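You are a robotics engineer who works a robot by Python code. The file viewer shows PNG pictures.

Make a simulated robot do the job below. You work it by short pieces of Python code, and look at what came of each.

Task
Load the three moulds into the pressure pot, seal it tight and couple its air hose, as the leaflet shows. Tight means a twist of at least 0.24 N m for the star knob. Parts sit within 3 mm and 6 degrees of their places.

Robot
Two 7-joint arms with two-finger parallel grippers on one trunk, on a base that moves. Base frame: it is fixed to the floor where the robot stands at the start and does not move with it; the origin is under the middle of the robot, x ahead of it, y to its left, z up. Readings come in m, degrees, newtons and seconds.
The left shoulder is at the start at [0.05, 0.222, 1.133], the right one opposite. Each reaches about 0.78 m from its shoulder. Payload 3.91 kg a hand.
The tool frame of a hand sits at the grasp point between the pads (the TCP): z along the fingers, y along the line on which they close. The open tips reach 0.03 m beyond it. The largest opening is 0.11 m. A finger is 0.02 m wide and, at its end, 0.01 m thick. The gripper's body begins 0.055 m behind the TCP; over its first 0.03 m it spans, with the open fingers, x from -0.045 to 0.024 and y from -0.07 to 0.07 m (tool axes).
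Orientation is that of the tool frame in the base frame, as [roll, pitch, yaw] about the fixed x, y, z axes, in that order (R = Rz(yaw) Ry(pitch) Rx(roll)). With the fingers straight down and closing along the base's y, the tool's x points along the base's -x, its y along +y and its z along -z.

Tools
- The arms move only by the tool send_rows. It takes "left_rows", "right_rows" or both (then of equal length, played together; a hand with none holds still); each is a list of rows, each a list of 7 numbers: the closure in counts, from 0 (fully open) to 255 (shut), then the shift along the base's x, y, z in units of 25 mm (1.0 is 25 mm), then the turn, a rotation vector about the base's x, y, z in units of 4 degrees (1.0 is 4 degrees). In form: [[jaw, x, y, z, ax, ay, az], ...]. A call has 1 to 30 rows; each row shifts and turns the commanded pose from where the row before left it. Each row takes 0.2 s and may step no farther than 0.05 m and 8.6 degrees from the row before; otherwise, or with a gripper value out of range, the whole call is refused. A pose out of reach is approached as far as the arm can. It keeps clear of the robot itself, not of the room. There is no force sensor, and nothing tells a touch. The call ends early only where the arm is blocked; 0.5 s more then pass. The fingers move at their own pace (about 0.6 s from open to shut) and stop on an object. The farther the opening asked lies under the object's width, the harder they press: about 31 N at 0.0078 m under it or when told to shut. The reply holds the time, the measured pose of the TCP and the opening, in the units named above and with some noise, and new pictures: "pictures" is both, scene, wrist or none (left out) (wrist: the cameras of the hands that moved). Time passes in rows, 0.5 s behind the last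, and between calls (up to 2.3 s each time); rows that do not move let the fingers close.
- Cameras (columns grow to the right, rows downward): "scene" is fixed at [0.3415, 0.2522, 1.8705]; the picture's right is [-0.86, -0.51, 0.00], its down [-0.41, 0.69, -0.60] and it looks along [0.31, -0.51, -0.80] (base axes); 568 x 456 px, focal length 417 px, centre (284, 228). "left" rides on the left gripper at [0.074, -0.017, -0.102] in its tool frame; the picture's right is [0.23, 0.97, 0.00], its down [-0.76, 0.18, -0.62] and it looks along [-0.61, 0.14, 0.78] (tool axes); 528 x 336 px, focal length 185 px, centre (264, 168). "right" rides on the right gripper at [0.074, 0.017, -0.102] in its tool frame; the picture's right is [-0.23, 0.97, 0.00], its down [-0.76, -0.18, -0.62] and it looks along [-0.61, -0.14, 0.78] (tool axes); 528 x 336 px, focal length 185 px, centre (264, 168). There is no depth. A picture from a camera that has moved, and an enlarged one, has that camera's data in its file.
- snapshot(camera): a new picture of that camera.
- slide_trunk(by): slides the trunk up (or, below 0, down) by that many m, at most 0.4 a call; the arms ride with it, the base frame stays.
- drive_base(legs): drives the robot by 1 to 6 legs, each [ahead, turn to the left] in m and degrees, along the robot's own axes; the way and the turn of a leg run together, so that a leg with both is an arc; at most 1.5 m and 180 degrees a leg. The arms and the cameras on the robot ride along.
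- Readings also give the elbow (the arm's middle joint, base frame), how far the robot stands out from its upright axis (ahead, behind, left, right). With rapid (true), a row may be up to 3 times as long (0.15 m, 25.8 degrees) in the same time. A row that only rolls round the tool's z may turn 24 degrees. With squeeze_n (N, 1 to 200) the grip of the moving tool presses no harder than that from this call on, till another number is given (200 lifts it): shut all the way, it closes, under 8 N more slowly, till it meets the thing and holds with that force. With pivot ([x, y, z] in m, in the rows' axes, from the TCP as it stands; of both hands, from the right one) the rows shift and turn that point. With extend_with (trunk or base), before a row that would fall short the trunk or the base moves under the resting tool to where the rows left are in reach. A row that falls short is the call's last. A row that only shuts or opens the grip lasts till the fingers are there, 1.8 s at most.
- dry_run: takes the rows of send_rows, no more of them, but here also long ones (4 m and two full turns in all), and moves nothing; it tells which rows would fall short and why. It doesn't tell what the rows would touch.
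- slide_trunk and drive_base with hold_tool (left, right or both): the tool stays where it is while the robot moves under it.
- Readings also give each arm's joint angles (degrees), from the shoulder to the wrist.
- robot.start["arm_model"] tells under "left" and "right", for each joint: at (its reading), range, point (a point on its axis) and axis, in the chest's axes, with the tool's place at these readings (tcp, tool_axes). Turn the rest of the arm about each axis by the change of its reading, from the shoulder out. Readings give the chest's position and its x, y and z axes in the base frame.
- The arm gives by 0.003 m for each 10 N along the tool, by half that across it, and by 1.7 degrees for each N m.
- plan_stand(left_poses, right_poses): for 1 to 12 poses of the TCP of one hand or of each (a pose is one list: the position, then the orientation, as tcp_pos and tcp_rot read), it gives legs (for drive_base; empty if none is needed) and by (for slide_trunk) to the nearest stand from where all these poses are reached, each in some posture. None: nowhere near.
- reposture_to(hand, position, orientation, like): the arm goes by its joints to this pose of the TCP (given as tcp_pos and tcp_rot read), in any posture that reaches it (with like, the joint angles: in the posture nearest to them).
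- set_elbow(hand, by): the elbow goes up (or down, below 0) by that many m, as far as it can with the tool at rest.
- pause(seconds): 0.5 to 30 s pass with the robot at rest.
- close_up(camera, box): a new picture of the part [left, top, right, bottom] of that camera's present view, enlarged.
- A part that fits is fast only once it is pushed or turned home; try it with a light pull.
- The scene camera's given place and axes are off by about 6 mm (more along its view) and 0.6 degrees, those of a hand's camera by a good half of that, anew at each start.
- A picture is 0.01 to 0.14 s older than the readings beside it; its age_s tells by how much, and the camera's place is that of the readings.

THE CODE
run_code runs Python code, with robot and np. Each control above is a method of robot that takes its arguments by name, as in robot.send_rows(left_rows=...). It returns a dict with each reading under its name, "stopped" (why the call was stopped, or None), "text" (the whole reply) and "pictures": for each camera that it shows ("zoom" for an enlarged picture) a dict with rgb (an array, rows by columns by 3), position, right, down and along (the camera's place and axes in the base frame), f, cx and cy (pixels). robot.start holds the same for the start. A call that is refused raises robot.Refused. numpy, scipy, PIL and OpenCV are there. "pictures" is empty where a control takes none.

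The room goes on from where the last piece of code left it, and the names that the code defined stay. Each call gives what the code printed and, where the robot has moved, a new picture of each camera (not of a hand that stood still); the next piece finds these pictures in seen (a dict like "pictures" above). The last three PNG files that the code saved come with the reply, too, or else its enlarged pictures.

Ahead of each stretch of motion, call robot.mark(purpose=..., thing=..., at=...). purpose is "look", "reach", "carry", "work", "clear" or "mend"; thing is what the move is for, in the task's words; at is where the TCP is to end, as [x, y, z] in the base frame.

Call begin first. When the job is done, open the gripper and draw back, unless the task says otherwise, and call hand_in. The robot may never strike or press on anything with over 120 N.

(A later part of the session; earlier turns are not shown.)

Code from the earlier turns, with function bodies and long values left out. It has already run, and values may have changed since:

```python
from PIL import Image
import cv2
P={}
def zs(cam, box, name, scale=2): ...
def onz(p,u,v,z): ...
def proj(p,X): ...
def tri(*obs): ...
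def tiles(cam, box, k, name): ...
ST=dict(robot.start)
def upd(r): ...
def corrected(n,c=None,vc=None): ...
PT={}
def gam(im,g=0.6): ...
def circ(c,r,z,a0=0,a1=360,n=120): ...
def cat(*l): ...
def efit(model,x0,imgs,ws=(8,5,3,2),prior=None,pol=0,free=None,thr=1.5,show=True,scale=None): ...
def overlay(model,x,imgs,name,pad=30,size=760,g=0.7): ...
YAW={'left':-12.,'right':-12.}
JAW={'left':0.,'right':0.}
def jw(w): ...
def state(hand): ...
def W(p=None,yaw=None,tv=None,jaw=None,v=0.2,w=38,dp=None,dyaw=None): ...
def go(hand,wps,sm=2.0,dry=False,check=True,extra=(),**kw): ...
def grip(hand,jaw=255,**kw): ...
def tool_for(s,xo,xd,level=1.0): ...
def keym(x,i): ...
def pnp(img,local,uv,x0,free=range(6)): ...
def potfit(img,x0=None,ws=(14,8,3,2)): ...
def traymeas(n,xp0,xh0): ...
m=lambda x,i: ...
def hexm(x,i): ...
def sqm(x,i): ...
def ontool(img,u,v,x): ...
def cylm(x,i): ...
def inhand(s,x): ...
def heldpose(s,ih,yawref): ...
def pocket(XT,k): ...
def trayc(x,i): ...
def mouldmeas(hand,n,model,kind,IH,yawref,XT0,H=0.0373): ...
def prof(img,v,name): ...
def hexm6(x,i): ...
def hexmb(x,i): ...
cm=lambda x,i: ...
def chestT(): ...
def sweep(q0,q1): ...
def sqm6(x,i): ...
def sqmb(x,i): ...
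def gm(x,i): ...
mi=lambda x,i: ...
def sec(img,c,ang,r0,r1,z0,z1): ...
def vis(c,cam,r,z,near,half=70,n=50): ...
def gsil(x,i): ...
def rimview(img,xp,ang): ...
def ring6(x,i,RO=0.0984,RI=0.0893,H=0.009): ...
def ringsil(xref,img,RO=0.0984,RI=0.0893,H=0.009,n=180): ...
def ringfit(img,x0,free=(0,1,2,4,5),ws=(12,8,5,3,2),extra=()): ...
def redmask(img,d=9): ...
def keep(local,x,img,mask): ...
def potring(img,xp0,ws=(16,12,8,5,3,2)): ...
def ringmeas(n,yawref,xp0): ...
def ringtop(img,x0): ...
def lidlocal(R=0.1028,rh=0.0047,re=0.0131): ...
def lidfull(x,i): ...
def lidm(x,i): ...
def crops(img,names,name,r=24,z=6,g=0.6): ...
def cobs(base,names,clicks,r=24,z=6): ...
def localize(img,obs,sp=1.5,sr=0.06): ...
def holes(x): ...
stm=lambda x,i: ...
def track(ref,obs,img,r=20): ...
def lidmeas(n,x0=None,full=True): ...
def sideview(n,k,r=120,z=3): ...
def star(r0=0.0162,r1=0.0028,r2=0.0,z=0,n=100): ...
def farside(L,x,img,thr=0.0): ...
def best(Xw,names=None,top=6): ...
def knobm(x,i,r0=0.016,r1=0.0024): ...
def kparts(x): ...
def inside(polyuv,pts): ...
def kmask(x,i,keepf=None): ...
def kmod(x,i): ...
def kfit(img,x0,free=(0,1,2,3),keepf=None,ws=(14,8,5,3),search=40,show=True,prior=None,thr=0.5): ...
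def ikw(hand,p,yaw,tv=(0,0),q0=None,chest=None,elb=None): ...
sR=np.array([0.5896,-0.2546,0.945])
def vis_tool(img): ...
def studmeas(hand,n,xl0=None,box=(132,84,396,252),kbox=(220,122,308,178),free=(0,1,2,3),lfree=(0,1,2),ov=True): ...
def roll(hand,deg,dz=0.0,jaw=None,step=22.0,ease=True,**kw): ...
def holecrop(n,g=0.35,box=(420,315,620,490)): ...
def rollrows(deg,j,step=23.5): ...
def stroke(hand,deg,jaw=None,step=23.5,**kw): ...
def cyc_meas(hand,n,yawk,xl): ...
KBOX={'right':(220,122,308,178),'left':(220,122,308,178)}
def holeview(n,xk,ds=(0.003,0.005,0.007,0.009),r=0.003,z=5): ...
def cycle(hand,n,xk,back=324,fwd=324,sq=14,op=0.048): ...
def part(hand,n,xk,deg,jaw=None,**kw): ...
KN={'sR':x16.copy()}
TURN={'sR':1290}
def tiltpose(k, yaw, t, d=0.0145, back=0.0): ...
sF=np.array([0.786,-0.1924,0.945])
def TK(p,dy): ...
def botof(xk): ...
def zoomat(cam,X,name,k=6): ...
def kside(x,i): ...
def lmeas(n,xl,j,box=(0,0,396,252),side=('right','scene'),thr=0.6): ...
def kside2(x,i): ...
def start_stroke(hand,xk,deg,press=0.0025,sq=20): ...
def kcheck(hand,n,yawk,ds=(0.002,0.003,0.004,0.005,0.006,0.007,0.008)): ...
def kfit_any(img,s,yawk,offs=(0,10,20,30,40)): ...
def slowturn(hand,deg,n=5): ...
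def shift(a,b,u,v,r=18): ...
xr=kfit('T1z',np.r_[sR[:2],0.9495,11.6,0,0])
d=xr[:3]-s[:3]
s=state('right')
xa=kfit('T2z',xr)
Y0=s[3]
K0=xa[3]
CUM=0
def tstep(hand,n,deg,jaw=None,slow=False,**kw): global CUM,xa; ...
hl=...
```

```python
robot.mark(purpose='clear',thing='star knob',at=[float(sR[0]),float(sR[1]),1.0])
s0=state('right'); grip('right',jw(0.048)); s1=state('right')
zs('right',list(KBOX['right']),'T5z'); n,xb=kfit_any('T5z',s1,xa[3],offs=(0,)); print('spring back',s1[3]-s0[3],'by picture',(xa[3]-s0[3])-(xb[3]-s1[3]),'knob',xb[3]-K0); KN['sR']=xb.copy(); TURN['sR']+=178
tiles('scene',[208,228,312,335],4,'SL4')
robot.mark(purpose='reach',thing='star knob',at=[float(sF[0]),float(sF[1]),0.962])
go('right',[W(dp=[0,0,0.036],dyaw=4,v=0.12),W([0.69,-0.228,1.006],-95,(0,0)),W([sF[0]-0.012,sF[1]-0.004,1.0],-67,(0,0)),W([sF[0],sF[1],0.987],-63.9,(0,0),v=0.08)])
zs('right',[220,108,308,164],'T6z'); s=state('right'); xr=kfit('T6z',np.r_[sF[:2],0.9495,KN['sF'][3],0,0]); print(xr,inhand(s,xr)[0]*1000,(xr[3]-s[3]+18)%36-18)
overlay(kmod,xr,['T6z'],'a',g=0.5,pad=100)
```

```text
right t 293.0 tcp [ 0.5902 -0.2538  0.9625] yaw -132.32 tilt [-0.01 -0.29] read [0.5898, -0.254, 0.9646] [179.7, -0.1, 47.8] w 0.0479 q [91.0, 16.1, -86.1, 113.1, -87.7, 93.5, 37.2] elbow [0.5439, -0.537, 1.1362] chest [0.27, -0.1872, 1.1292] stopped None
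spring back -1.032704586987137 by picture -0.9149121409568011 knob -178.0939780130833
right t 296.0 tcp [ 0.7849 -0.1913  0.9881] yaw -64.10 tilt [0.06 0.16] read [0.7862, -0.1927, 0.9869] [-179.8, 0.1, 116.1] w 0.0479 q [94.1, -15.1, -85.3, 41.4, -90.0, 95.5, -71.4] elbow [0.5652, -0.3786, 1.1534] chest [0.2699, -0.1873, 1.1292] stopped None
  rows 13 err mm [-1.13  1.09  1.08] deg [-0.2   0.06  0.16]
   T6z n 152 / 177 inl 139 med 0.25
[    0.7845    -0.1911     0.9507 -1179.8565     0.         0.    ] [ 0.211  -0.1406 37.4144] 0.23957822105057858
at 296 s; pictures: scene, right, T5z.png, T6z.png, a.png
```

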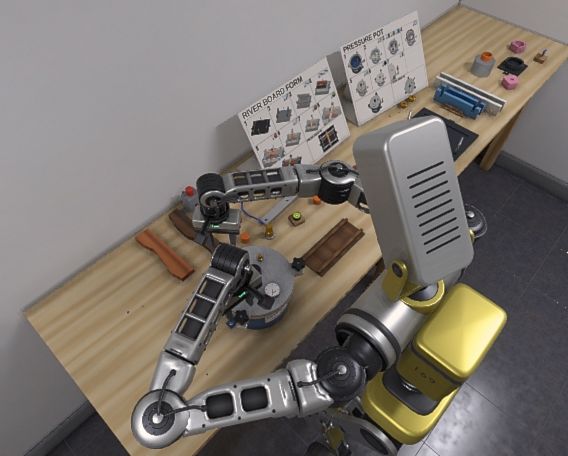

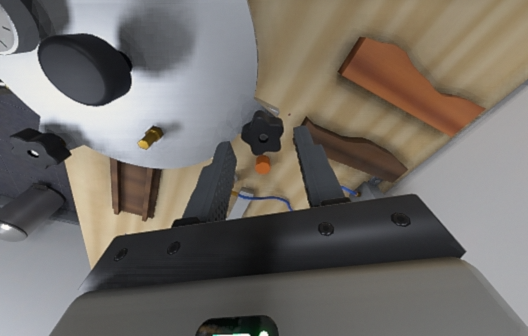

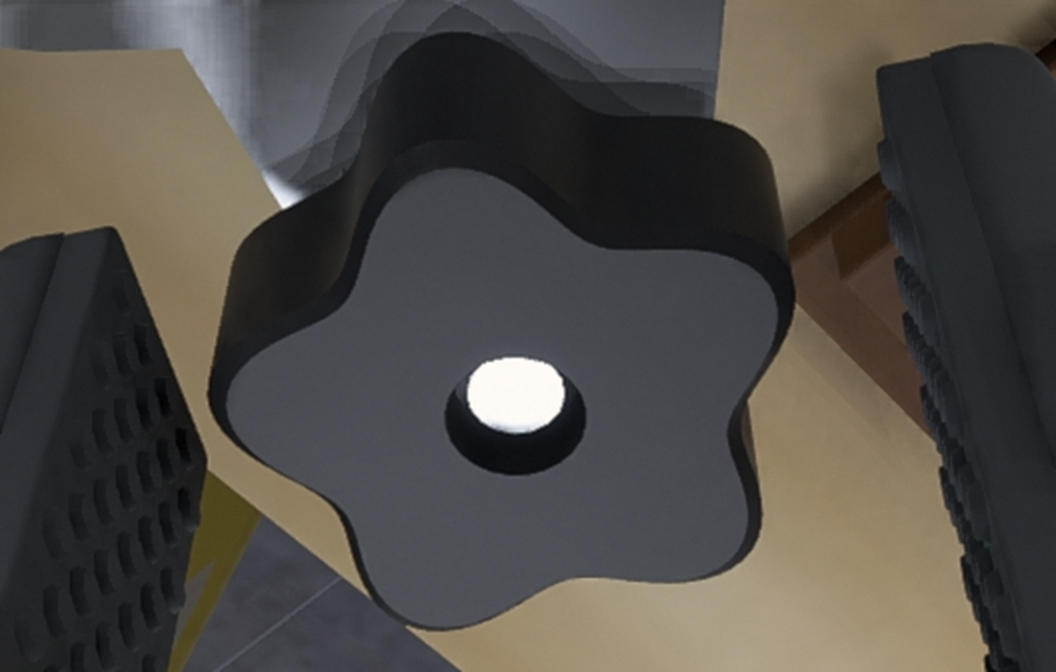

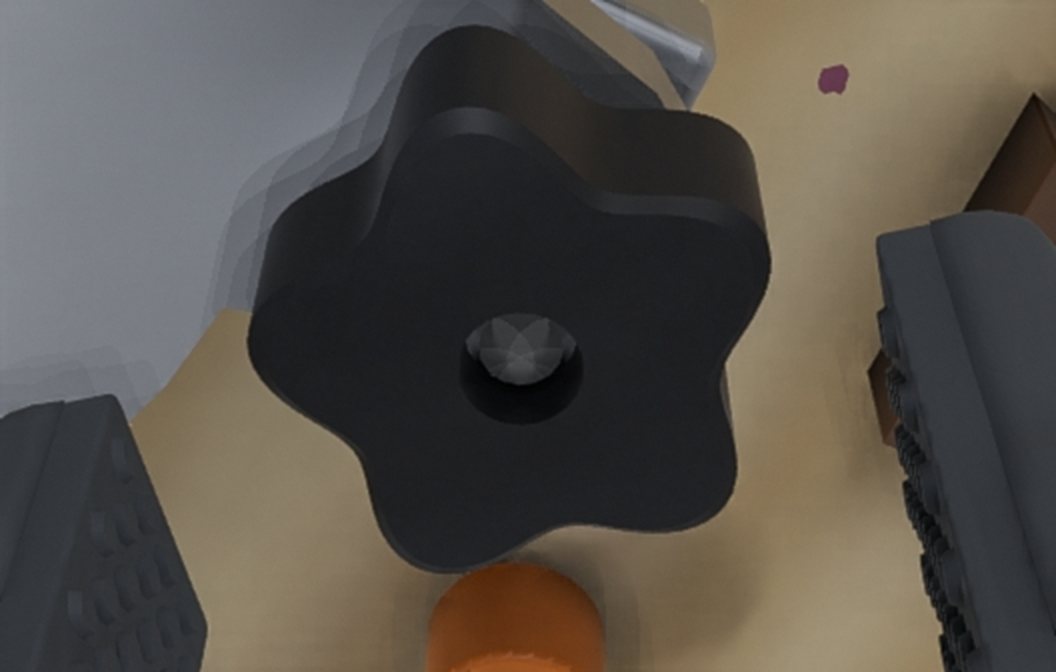

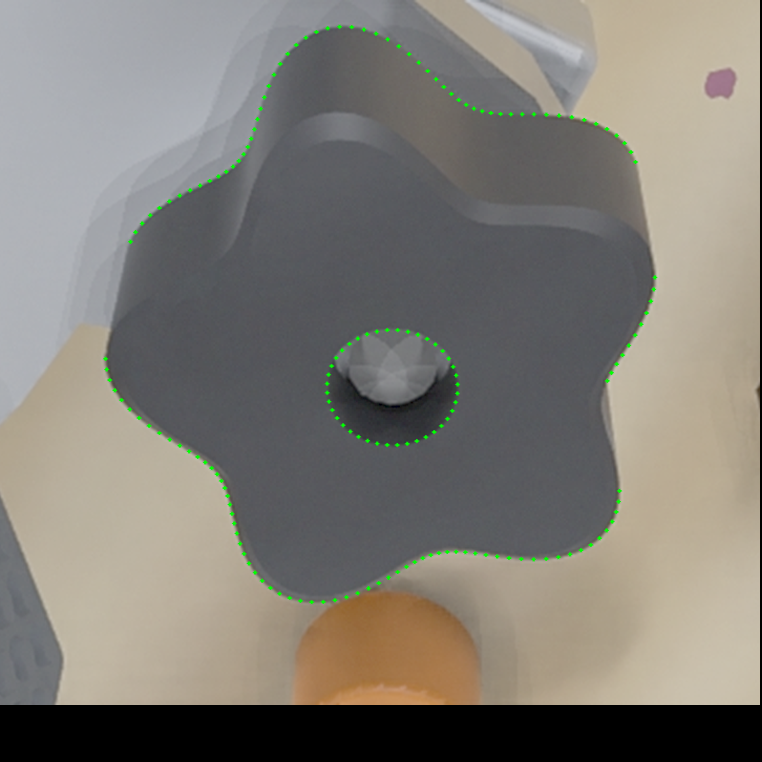

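```python
d=xr[:3]-s[:3]
go('right',[W(dp=[d[0]*0.75,d[1]*0.75,d[2]+0.013],v=0.06)],sm=1.0)
robot.mark(purpose='work',thing='star knob',at=[float(sF[0]),float(sF[1]),0.962])
zs('right',list(KBOX['right']),'T7z'); s=state('right'); xa=kfit('T7z',xr); print(xa,inhand(s,xa)[0]*1000)
Y0=s[3]; K0=xa[3]; CUM=0
hl,slip=tstep('right','T8z',-100,255,squeeze_n=200)
for k in range(7):
    rel=(xa[3]-YAW['right'])%36
    if hl>1.15 or 1.2<rel<34 or ST['right_joint angles'][6]>140: break
    hl,slip=tstep('right','T9%dz'%k,-25 if hl<0.75 else -12,slow=True)
```

```text
right t 297.1 tcp [ 0.7856 -0.1925  0.9634] yaw -64.14 tilt [0.03 0.19] read [0.7842, -0.1936, 0.9626] [-179.9, 0.1, 116.0] w 0.0479 q [91.6, -14.6, -86.7, 42.6, -91.0, 93.2, -70.9] elbow [0.5676, -0.3859, 1.1365] chest [0.27, -0.1872, 1.1292] stopped None
  rows 4 err mm [ 1.02 -1.29 -0.26] deg [-0.04 -0.03  0.04]
   T7z n 148 / 177 inl 127 med 0.28
[    0.7851    -0.1921     0.9505 -1179.7966     0.         0.    ] [ 0.5548 -0.3378 12.9443]
right t 299.2 tcp [ 0.784  -0.1925  0.9627] yaw -164.24 turned -100.10 of -100.0 tilt [0.17 0.06] w 0.0328 q [91.6, -14.3, -87.0, 43.4, -90.7, 92.9, 29.7] stopped None
   inl 124 commanded -100.0  hand lag -0.10  knob turned -100.15  slip now -0.15 rel 0.3 w 0.0328 inhand [ 0.6 -0.2 12.9] J7 29.7
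   inl 127 commanded -125.0  hand lag 0.14  knob turned -124.92  slip now 0.24 rel 0.3 w 0.0328 inhand [ 0.6 -0.2 12.9] J7 54.4
   inl 128 commanded -150.0  hand lag 0.08  knob turned -149.94  slip now -0.03 rel 0.3 w 0.0328 inhand [ 0.6 -0.2 12.9] J7 79.6
   inl 128 commanded -175.0  hand lag 1.20  knob turned -173.62  slip now 1.32 rel 0.5 w 0.0328 inhand [ 0.6 -0.2 12.9] J7 103.5
at 303 s; pictures: scene, right, T90z.png, T91z.png, T92z.png
```

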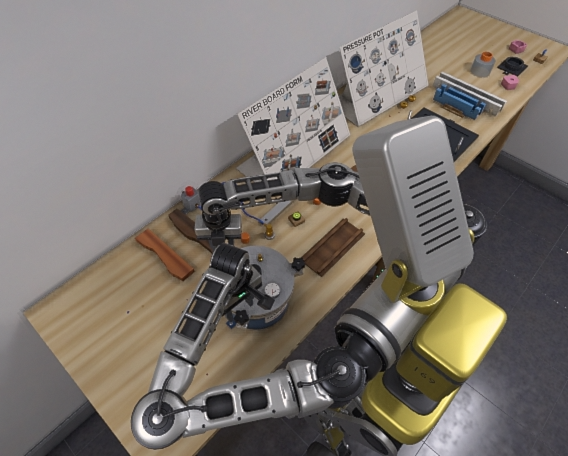

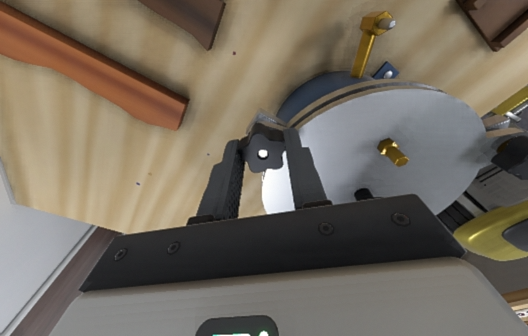

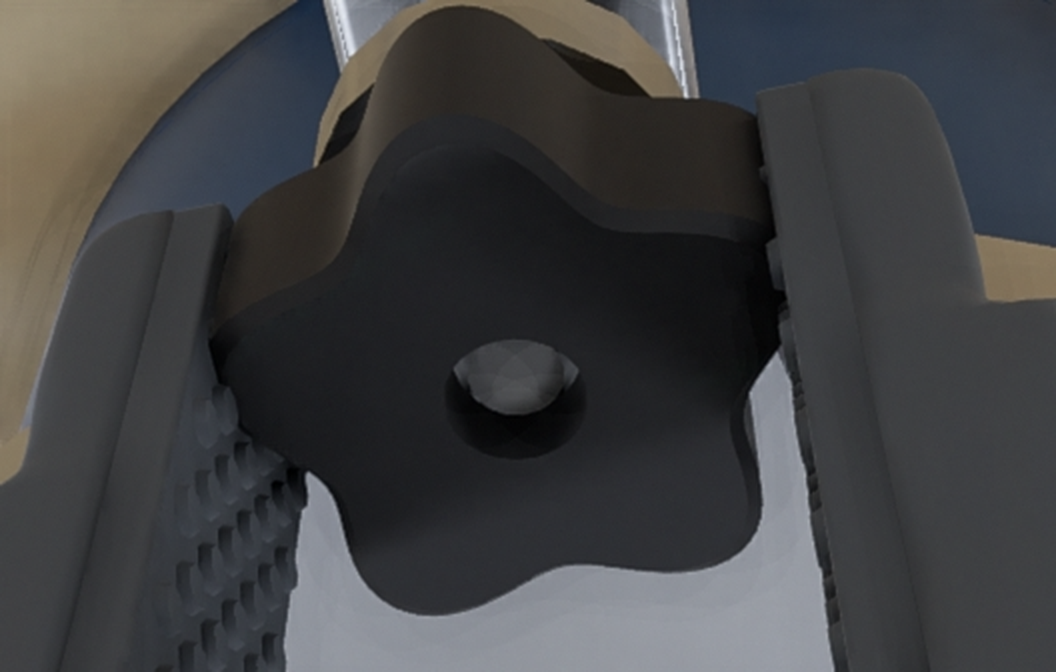

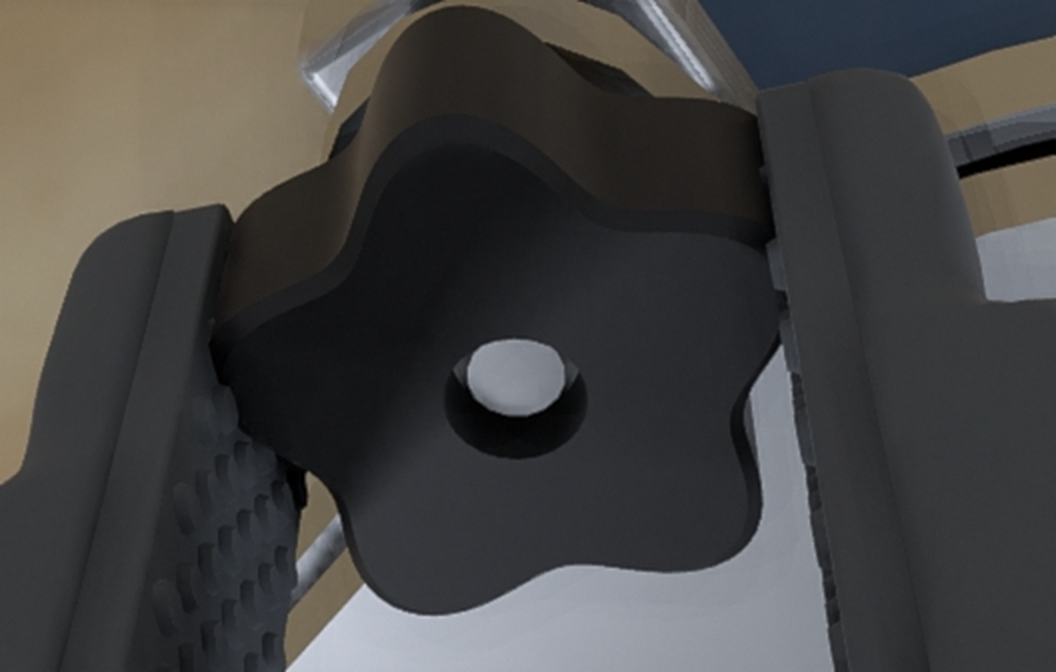

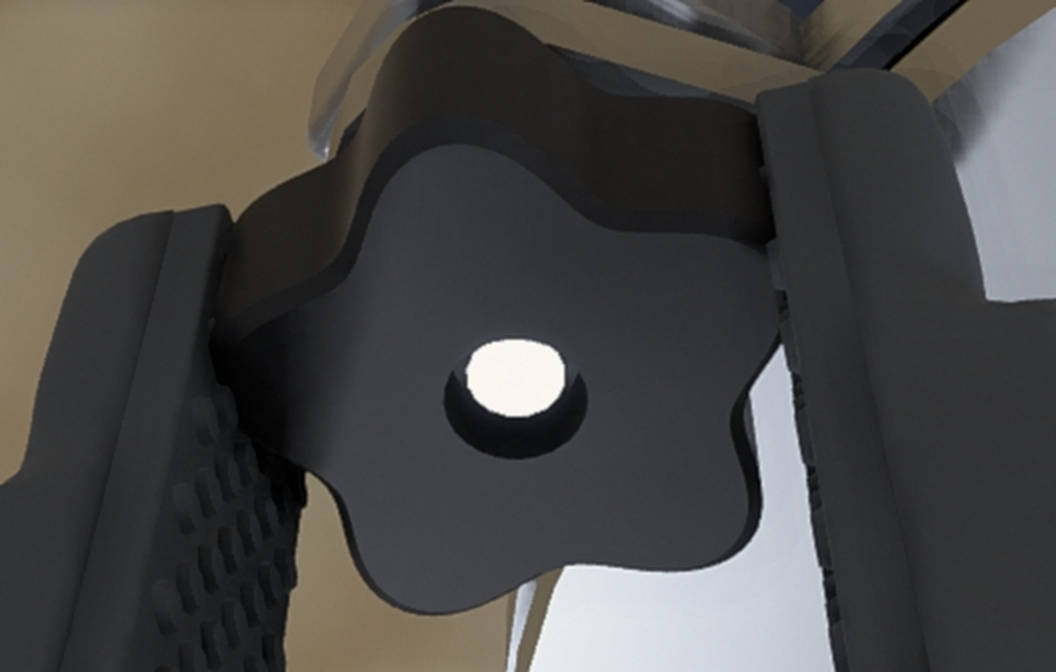

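```python
robot.mark(purpose='clear',thing='star knob',at=[float(sF[0]),float(sF[1]),1.0])
s0=state('right'); grip('right',jw(0.048)); s1=state('right')
zs('right',list(KBOX['right']),'T10z'); n,xb=kfit_any('T10z',s1,xa[3],offs=(0,)); print('spring back',s1[3]-s0[3],'by picture',(xa[3]-s0[3])-(xb[3]-s1[3]),'knob',xb[3]-K0); KN['sF']=xb.copy(); TURN['sF']+=174
tiles('scene',[208,228,312,335],4,'SL5')
for nm,(a_,b_) in dict(valve=(208,118),edge=(290,100),gauge=(256,245),plugorange=(245,25),earR=(352,186)).items():
    try: print(nm,[shift(P['SL1']['rgb'],P[n]['rgb'],a_,b_) for n in ('SL3','SL4','SL5')])
    except Exception as e: print(nm,'x')
zoomat('right',PT['plug']-[0,0,0.01],'P1r'); zoomat('scene',PT['coup']-[0,0,0.02],'P1c')
print(best(PT['plug'],top=25)); print(best(PT['coup']-[0,0,0.02],top=25))
```

```text
right t 304.1 tcp [ 0.7867 -0.1938  0.9632] yaw -239.27 tilt [ 0.16 -0.02] read [0.7854, -0.1944, 0.963] [-180.0, 0.2, -59.1] w 0.0481 q [91.9, -14.2, -87.1, 43.1, -90.4, 92.8, 104.2] elbow [0.5686, -0.3854, 1.1395] chest [0.27, -0.1872, 1.1293] stopped None
spring back -1.3400831564726445 by picture -0.9191687790371361 knob -174.04227647557104
valve [(0.997, array([ 0.04, -0.41])), (0.904, array([ 0.59, -0.13])), (0.986, array([0.12, 0.16]))]
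edge x
gauge x
plugorange [(0.998, array([-0.03, -0.03])), (0.324, array([-4.83,  4.52])), (0.941, array([-0.13,  0.03]))]
earR [(0.995, array([-0.04,  0.08])), (0.668, array([-5.16,  0.92])), (0.873, array([-0.45, -0.04]))]
[(np.float64(14.59), 'P1r', 62), (np.float64(6.39), 'Lt', 32), (np.float64(6.09), 'Ls', 34), (np.float64(5.68), 'Lr', 36), (np.float64(4.62), 'Ri', 32), (np.float64(4.41), 'Rh', 34), (np.float64(4.26), 'Rg', 36), (np.float64(4.12), 'P1c', 57), (np.float64(4.12), 'K9c', 57), (np.float64(4.12), 'K5c', 57), (np.float64(4.12), 'K4c', 57), (np.float64(4.12), 'K13c', 57), (np.float64(4.12), 'C5c', 57), (np.float64(4.12), 'C4c', 57), (np.float64(4.11), 'p3', 57), (np.float64(3.89), 'M4l', 36), (np.float64(3.89), 'M3l', 36), (np.float64(3.89), 'M2l', 36), (np.float64(3.89), 'M1l', 36), (np.float64(3.89), 'Ll1', 36), (np.float64(3.75), 'Rp', 57), (np.float64(3.75), 'Ro', 57), (np.float64(3.7), 'K12w', 52), (np.float64(3.67), 'Rn', 58), (np.float64(3.58), 'Rm', 58)]
[(np.float64(4.5), 'Rd', 54), (np.float64(3.87), 'P1c', 54), (np.float64(3.87), 'K9c', 54), (np.float64(3.87), 'K5c', 54), (np.float64(3.87), 'K4c', 54), (np.float64(3.87), 'K13c', 54), (np.float64(3.87), 'C5c', 54), (np.float64(3.87), 'C4c', 54), (np.float64(3.85), 'p3', 54), (np.float64(3.71), 'Fr1', 47), (np.float64(3.48), 'Rp', 52), (np.float64(3.48), 'Ro', 52), (np.float64(3.41), 'Rn', 53), (np.float64(3.41), 'Ri', 29), (np.float64(3.33), 'Rm', 53), (np.float64(3.29), 'Rh', 30), (np.float64(3.21), 'Rg', 32), (np.float64(2.75), 'M4s', 54), (np.float64(2.75), 'M3s', 54), (np.float64(2.75), 'M2s', 54), (np.float64(2.75), 'M1s', 54), (np.float64(2.67), 'Sl1', 54), (np.float64(2.42), 'M4r', 39), (np.float64(2.36), 'M3r', 40), (np.float64(2.29), 'M2r', 42)]
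at 304 s; pictures: scene, right, T10z.png, P1r.png, P1c.png
```

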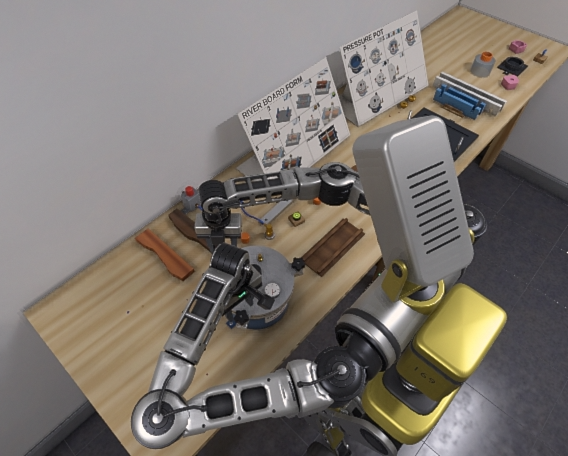

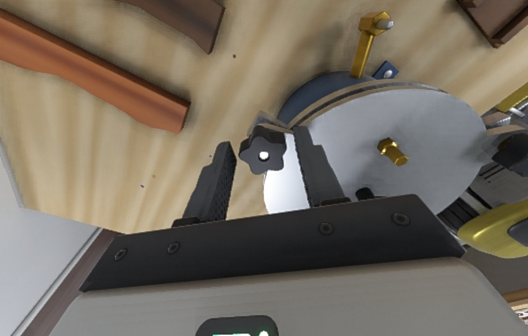

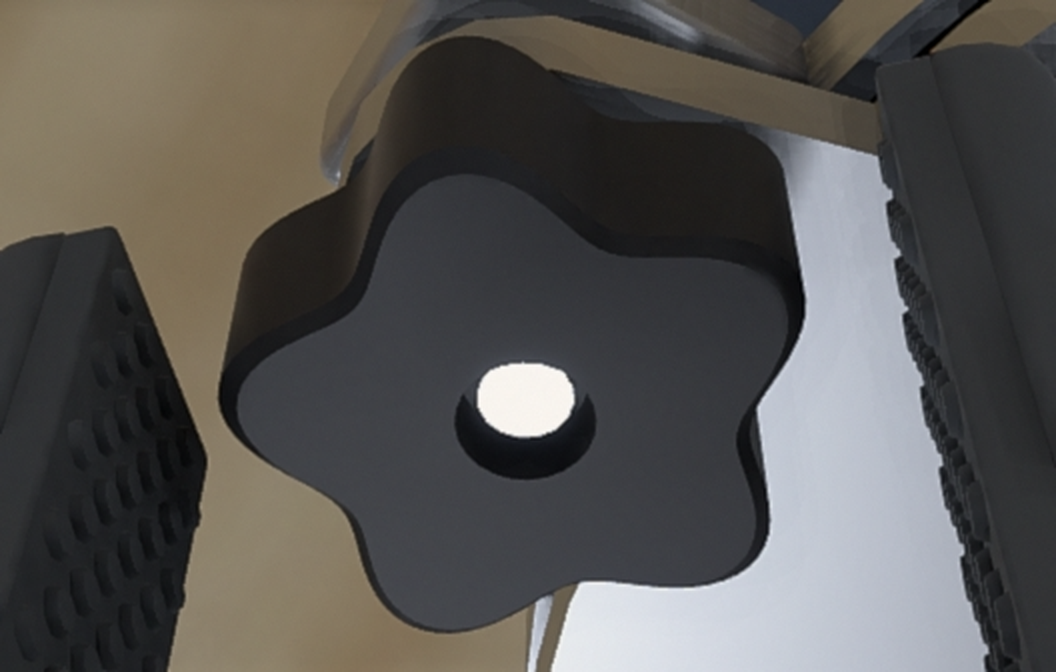

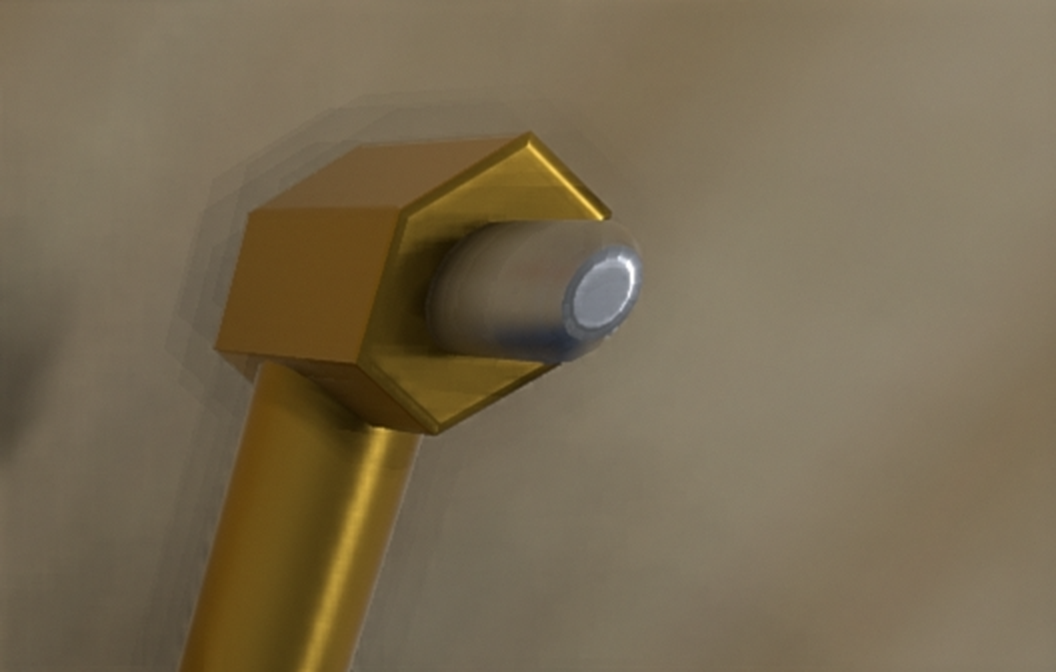

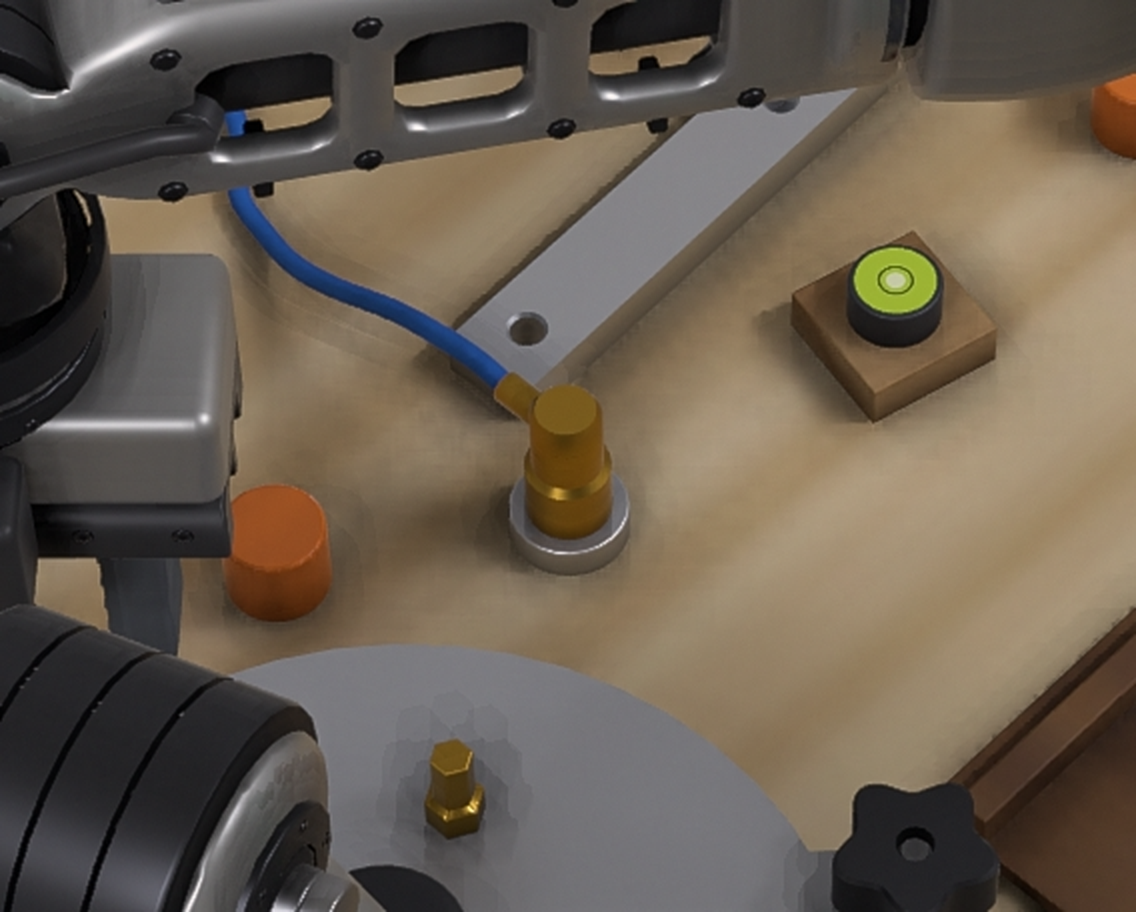

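```python
def cropat(n,X,half=0.04,size=520,g=0.6):
    c=corrected(n); uv=proj(c,X); z=(np.array(X)-c['position'])@c['along']; r=half*c['f']/z
    M=np.array([[2*r/size,0,uv[0]-r],[0,2*r/size,uv[1]-r]],np.float32)
    im=cv2.warpAffine(gam(P[n]['rgb'],g),M,(size,size),flags=cv2.INTER_CUBIC|cv2.WARP_INVERSE_MAP)
    cv2.putText(im,n,(4,16),0,0.6,(255,255,0),1); return im,M
Xc=PT['coup']-[0,0,0.025]
ims=[cropat(n,Xc,0.05)[0] for n in ('Rd','Ri','Rg','Fr1','Rp','M4r')]
Image.fromarray(np.vstack([np.hstack(ims[:3]),np.hstack(ims[3:])])).save('a.png')
Xp=PT['plug']-[0,0,0.012]
ims=[cropat(n,Xp,0.035)[0] for n in ('Lt','Ri','Rg','M4l','K12w','K4w')]
Image.fromarray(np.vstack([np.hstack(ims[:3]),np.hstack(ims[3:])])).save('b.png')
print([ (n,P[n]['rgb'].shape) for n in ('g1','g2','g3','p4','p5','Rb','Fr0') ])
```

```text
[('g1', (912, 1136, 3)), ('g2', (912, 1136, 3)), ('g3', (912, 1136, 3)), ('p4', (912, 1136, 3)), ('p5', (912, 1136, 3)), ('Rb', (1344, 2112, 3)), ('Fr0', (672, 1056, 3))]
at 304 s; pictures: a.png, b.png
```

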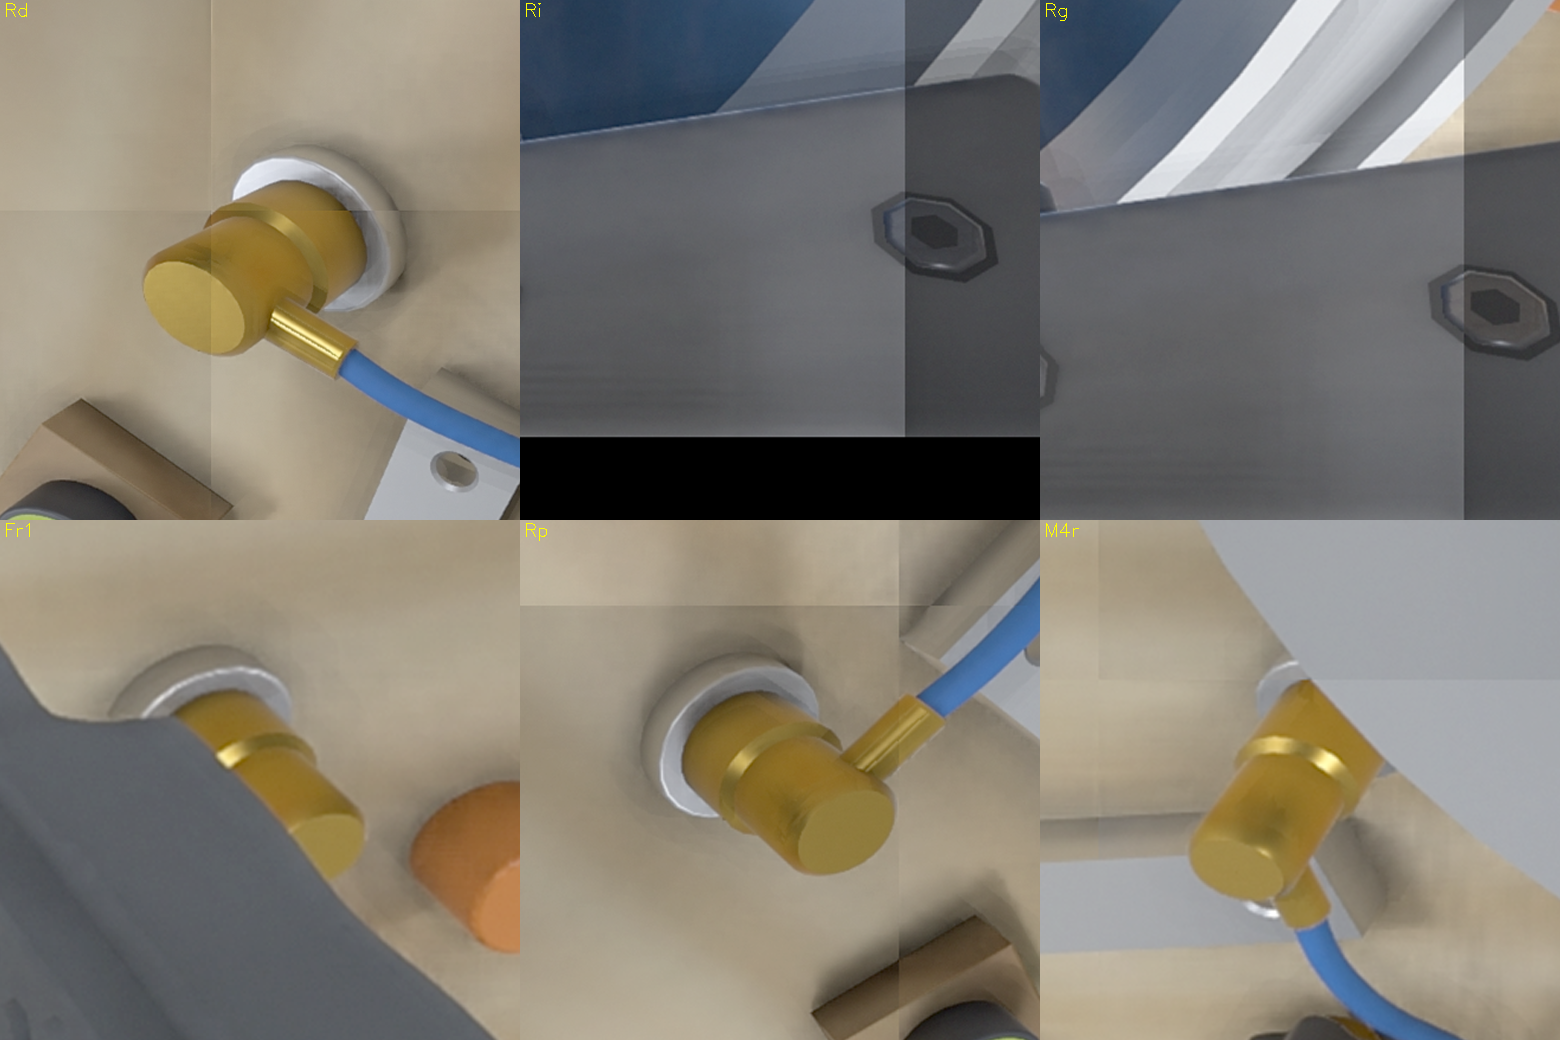

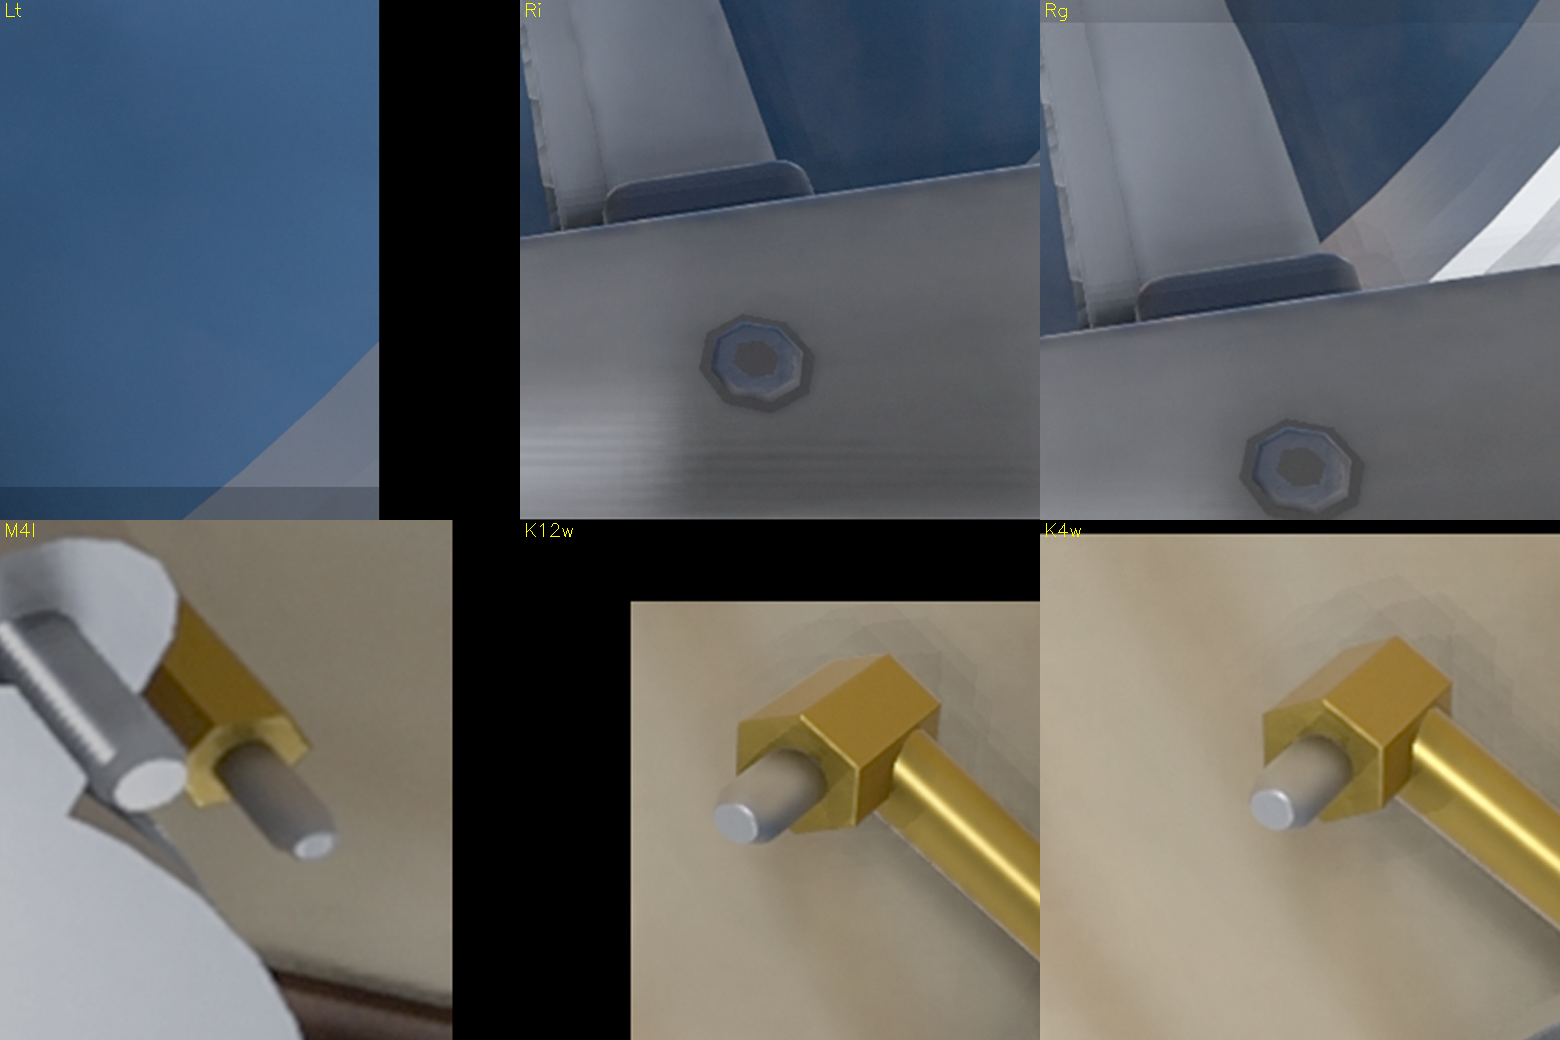

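```python
def unc(n,X,half,u,v):
    M=cropat(n,X,half)[1]; return M@np.array([u,v,1.])+0.5
C={n:corrected(n) for n in ('Rd','Rp','M4r','P1c','K4w','K12w','M4l','P1r')}
o=lambda n,X,h,u,v:(C[n],*unc(n,X,h,u,v))
print('coupler top',tri(o('Rd',Xc,0.05,194,308),o('Rp',Xc,0.05,326,312),o('M4r',Xc,0.05,197,348),(C['P1c'],565,410)))
print('barb end',tri(o('Rd',Xc,0.05,347,360),o('Rp',Xc,0.05,409,186),o('M4r',Xc,0.05,273,403),(C['P1c'],503,384)))
print('pin top',tri(o('K4w',Xp,0.035,231,288),o('K12w',Xp,0.035,215,303),o('M4l',Xp,0.035,314,325),(C['P1r'],603,291)))
def cylsil(c,r,z0,z1,cam,n=12):
    d=np.array(c[:2])-cam[:2]; D=np.linalg.norm(d); a=np.arctan2(d[1],d[0]); b=np.pi/2+np.arcsin(r/D); out=[]
    for sg in (1,-1):
        p=np.array(c[:2])+r*np.array([np.cos(a+sg*b),np.sin(a+sg*b)]); z=np.linspace(z0,z1,n)
        out.append((np.c_[np.tile(p,(n,1)),z],np.tile([0,0,-sg*1.],(n,1))))
    return cat(*out)
def arc(c,r,z,cam,near=True,span=80,n=20):
    d=cam[:2]-np.array(c[:2]); a=np.degrees(np.arctan2(d[1],d[0]))+(0 if near else 180)
    return circ(c[:2],r,z,a-span,a+span,n)
def coupm(x,i):
    cam=corrected(i)['position']; c=x[:2]; zt,rt,rb,rs,zs_,zb,rd,zd=x[2:10]
    return cat(circ(c,rt,zt,n=30),cylsil(c,rb,zs_+0.006,zt-0.003,cam),cylsil(c,rs,zb+0.002,zs_-0.002,cam),arc(c,rs,zs_,cam),arc(c,rs,zb,cam),arc(c,rd,zd,cam),arc(c,rd,0.8,cam))
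xc0=np.array([0.7558,-0.3743,0.8533,0.0078,0.009,0.011,0.828,0.808,0.0157,0.808])
overlay(coupm,xc0,['Rd','Rp','M4r','P1c'],'a',pad=50,size=700)
```

```text
coupler top (array([ 0.7563, -0.3751,  0.8516]), [0.0003, 0.0006, 0.0001, 0.0004])
barb end (array([ 0.7783, -0.3784,  0.844 ]), [0.0006, 0.0008, 0.0005, 0.0004])
pin top (array([ 0.71  , -0.2961,  0.8663]), [0.0012, 0.0009, 0.0006, 0.0004])
at 304 s; pictures: a.png
```

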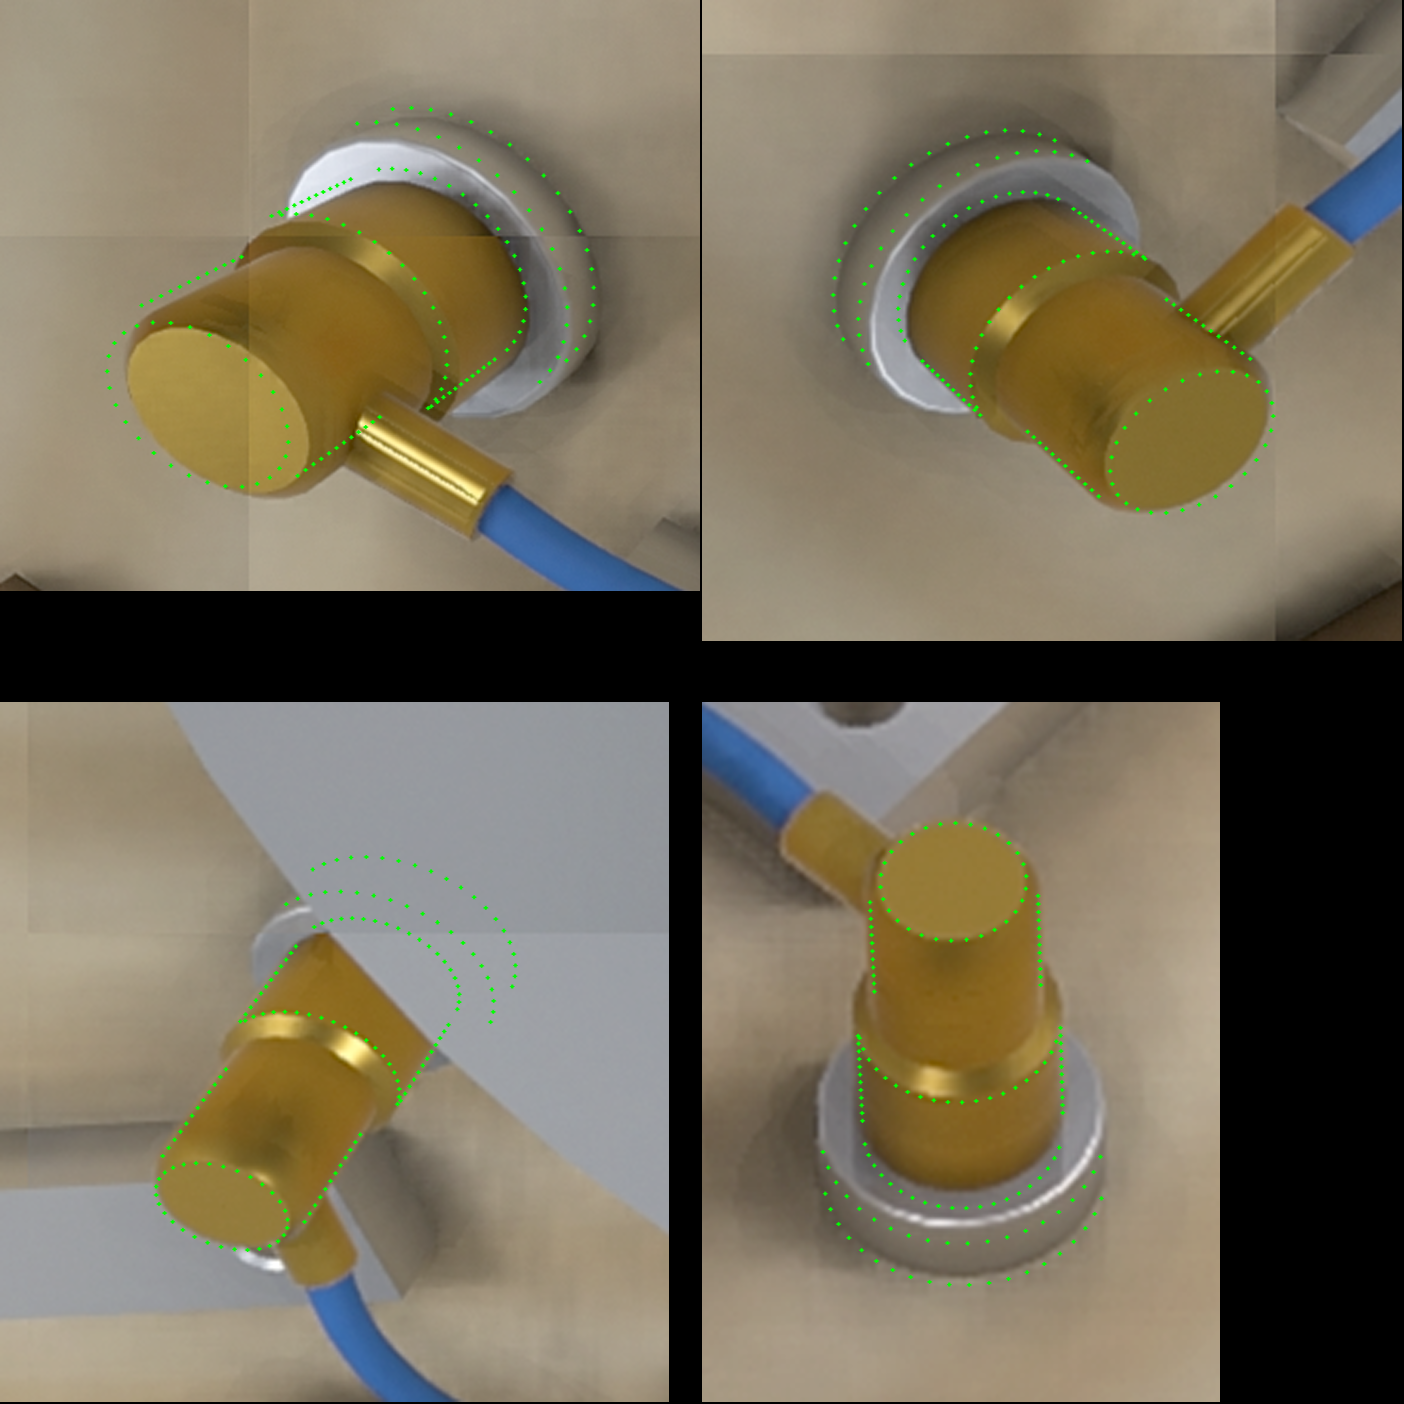

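```python
xc0=np.array([0.7563,-0.3751,0.8518,0.0078,0.009,0.0112,0.828,0.810,0.0157,0.810])
def coupm2(x,i):
    k=['Rd','Rp','P1c'].index(i); y=x[:10].copy(); y[:2]+=x[10+2*k:12+2*k]; return coupm(y,i)
x0=np.r_[xc0,np.zeros(6)]
xq=efit(coupm2,x0,['Rd','Rp','P1c'],ws=(6,4,3,2),prior=np.r_[np.full(10,0.01),np.full(6,0.0003)],thr=0.8); print(xq.round(5))
overlay(coupm2,xq,['Rd','Rp','P1c'],'a',pad=40,size=600)
# plug
c=C['P1r']; hx=[(403,209),(530,134),(610,216),(437,432),(360,361)]
for z in (0.850,0.852,0.854):
    H=np.array([onz(c,u_,v_,z) for u_,v_ in hx]); cen=(H[1]+H[3])/2; print(z,cen,np.linalg.norm(H-cen,axis=1).round(4))
print('pin top',[onz(c,603,291,z).round(4) for z in (0.864,0.866,0.868)])
print('hex bottom corner',[onz(c,251,211,z).round(4) for z in (0.830,0.833,0.836)],onz(c,403,209,0.852))
```

```text
Rd n 119 / 158 inl 116 med 0.19
   Rp n 120 / 158 inl 113 med 0.17
   P1c n 108 / 158 inl 104 med 0.16
[ 0.7567 -0.375   0.8517  0.0079  0.0093  0.0113  0.8277  0.8099  0.0159
  0.8096  0.0001 -0.     -0.001   0.0002 -0.     -0.0001]
0.85 [ 0.7104 -0.2955  0.85  ] [0.0088 0.0087 0.0088 0.0087 0.0087]
0.852 [ 0.7113 -0.2952  0.852 ] [0.0087 0.0087 0.0087 0.0087 0.0086]
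0.854 [ 0.7123 -0.2949  0.854 ] [0.0086 0.0086 0.0086 0.0086 0.0085]
pin top [array([ 0.7089, -0.296 ,  0.864 ]), array([ 0.7099, -0.2957,  0.866 ]), array([ 0.7109, -0.2954,  0.868 ])]
hex bottom corner [array([ 0.7219, -0.2966,  0.83  ]), array([ 0.723 , -0.2963,  0.833 ]), array([ 0.7241, -0.2959,  0.836 ])] [ 0.7198 -0.2972  0.852 ]
at 304 s; pictures: a.png
```

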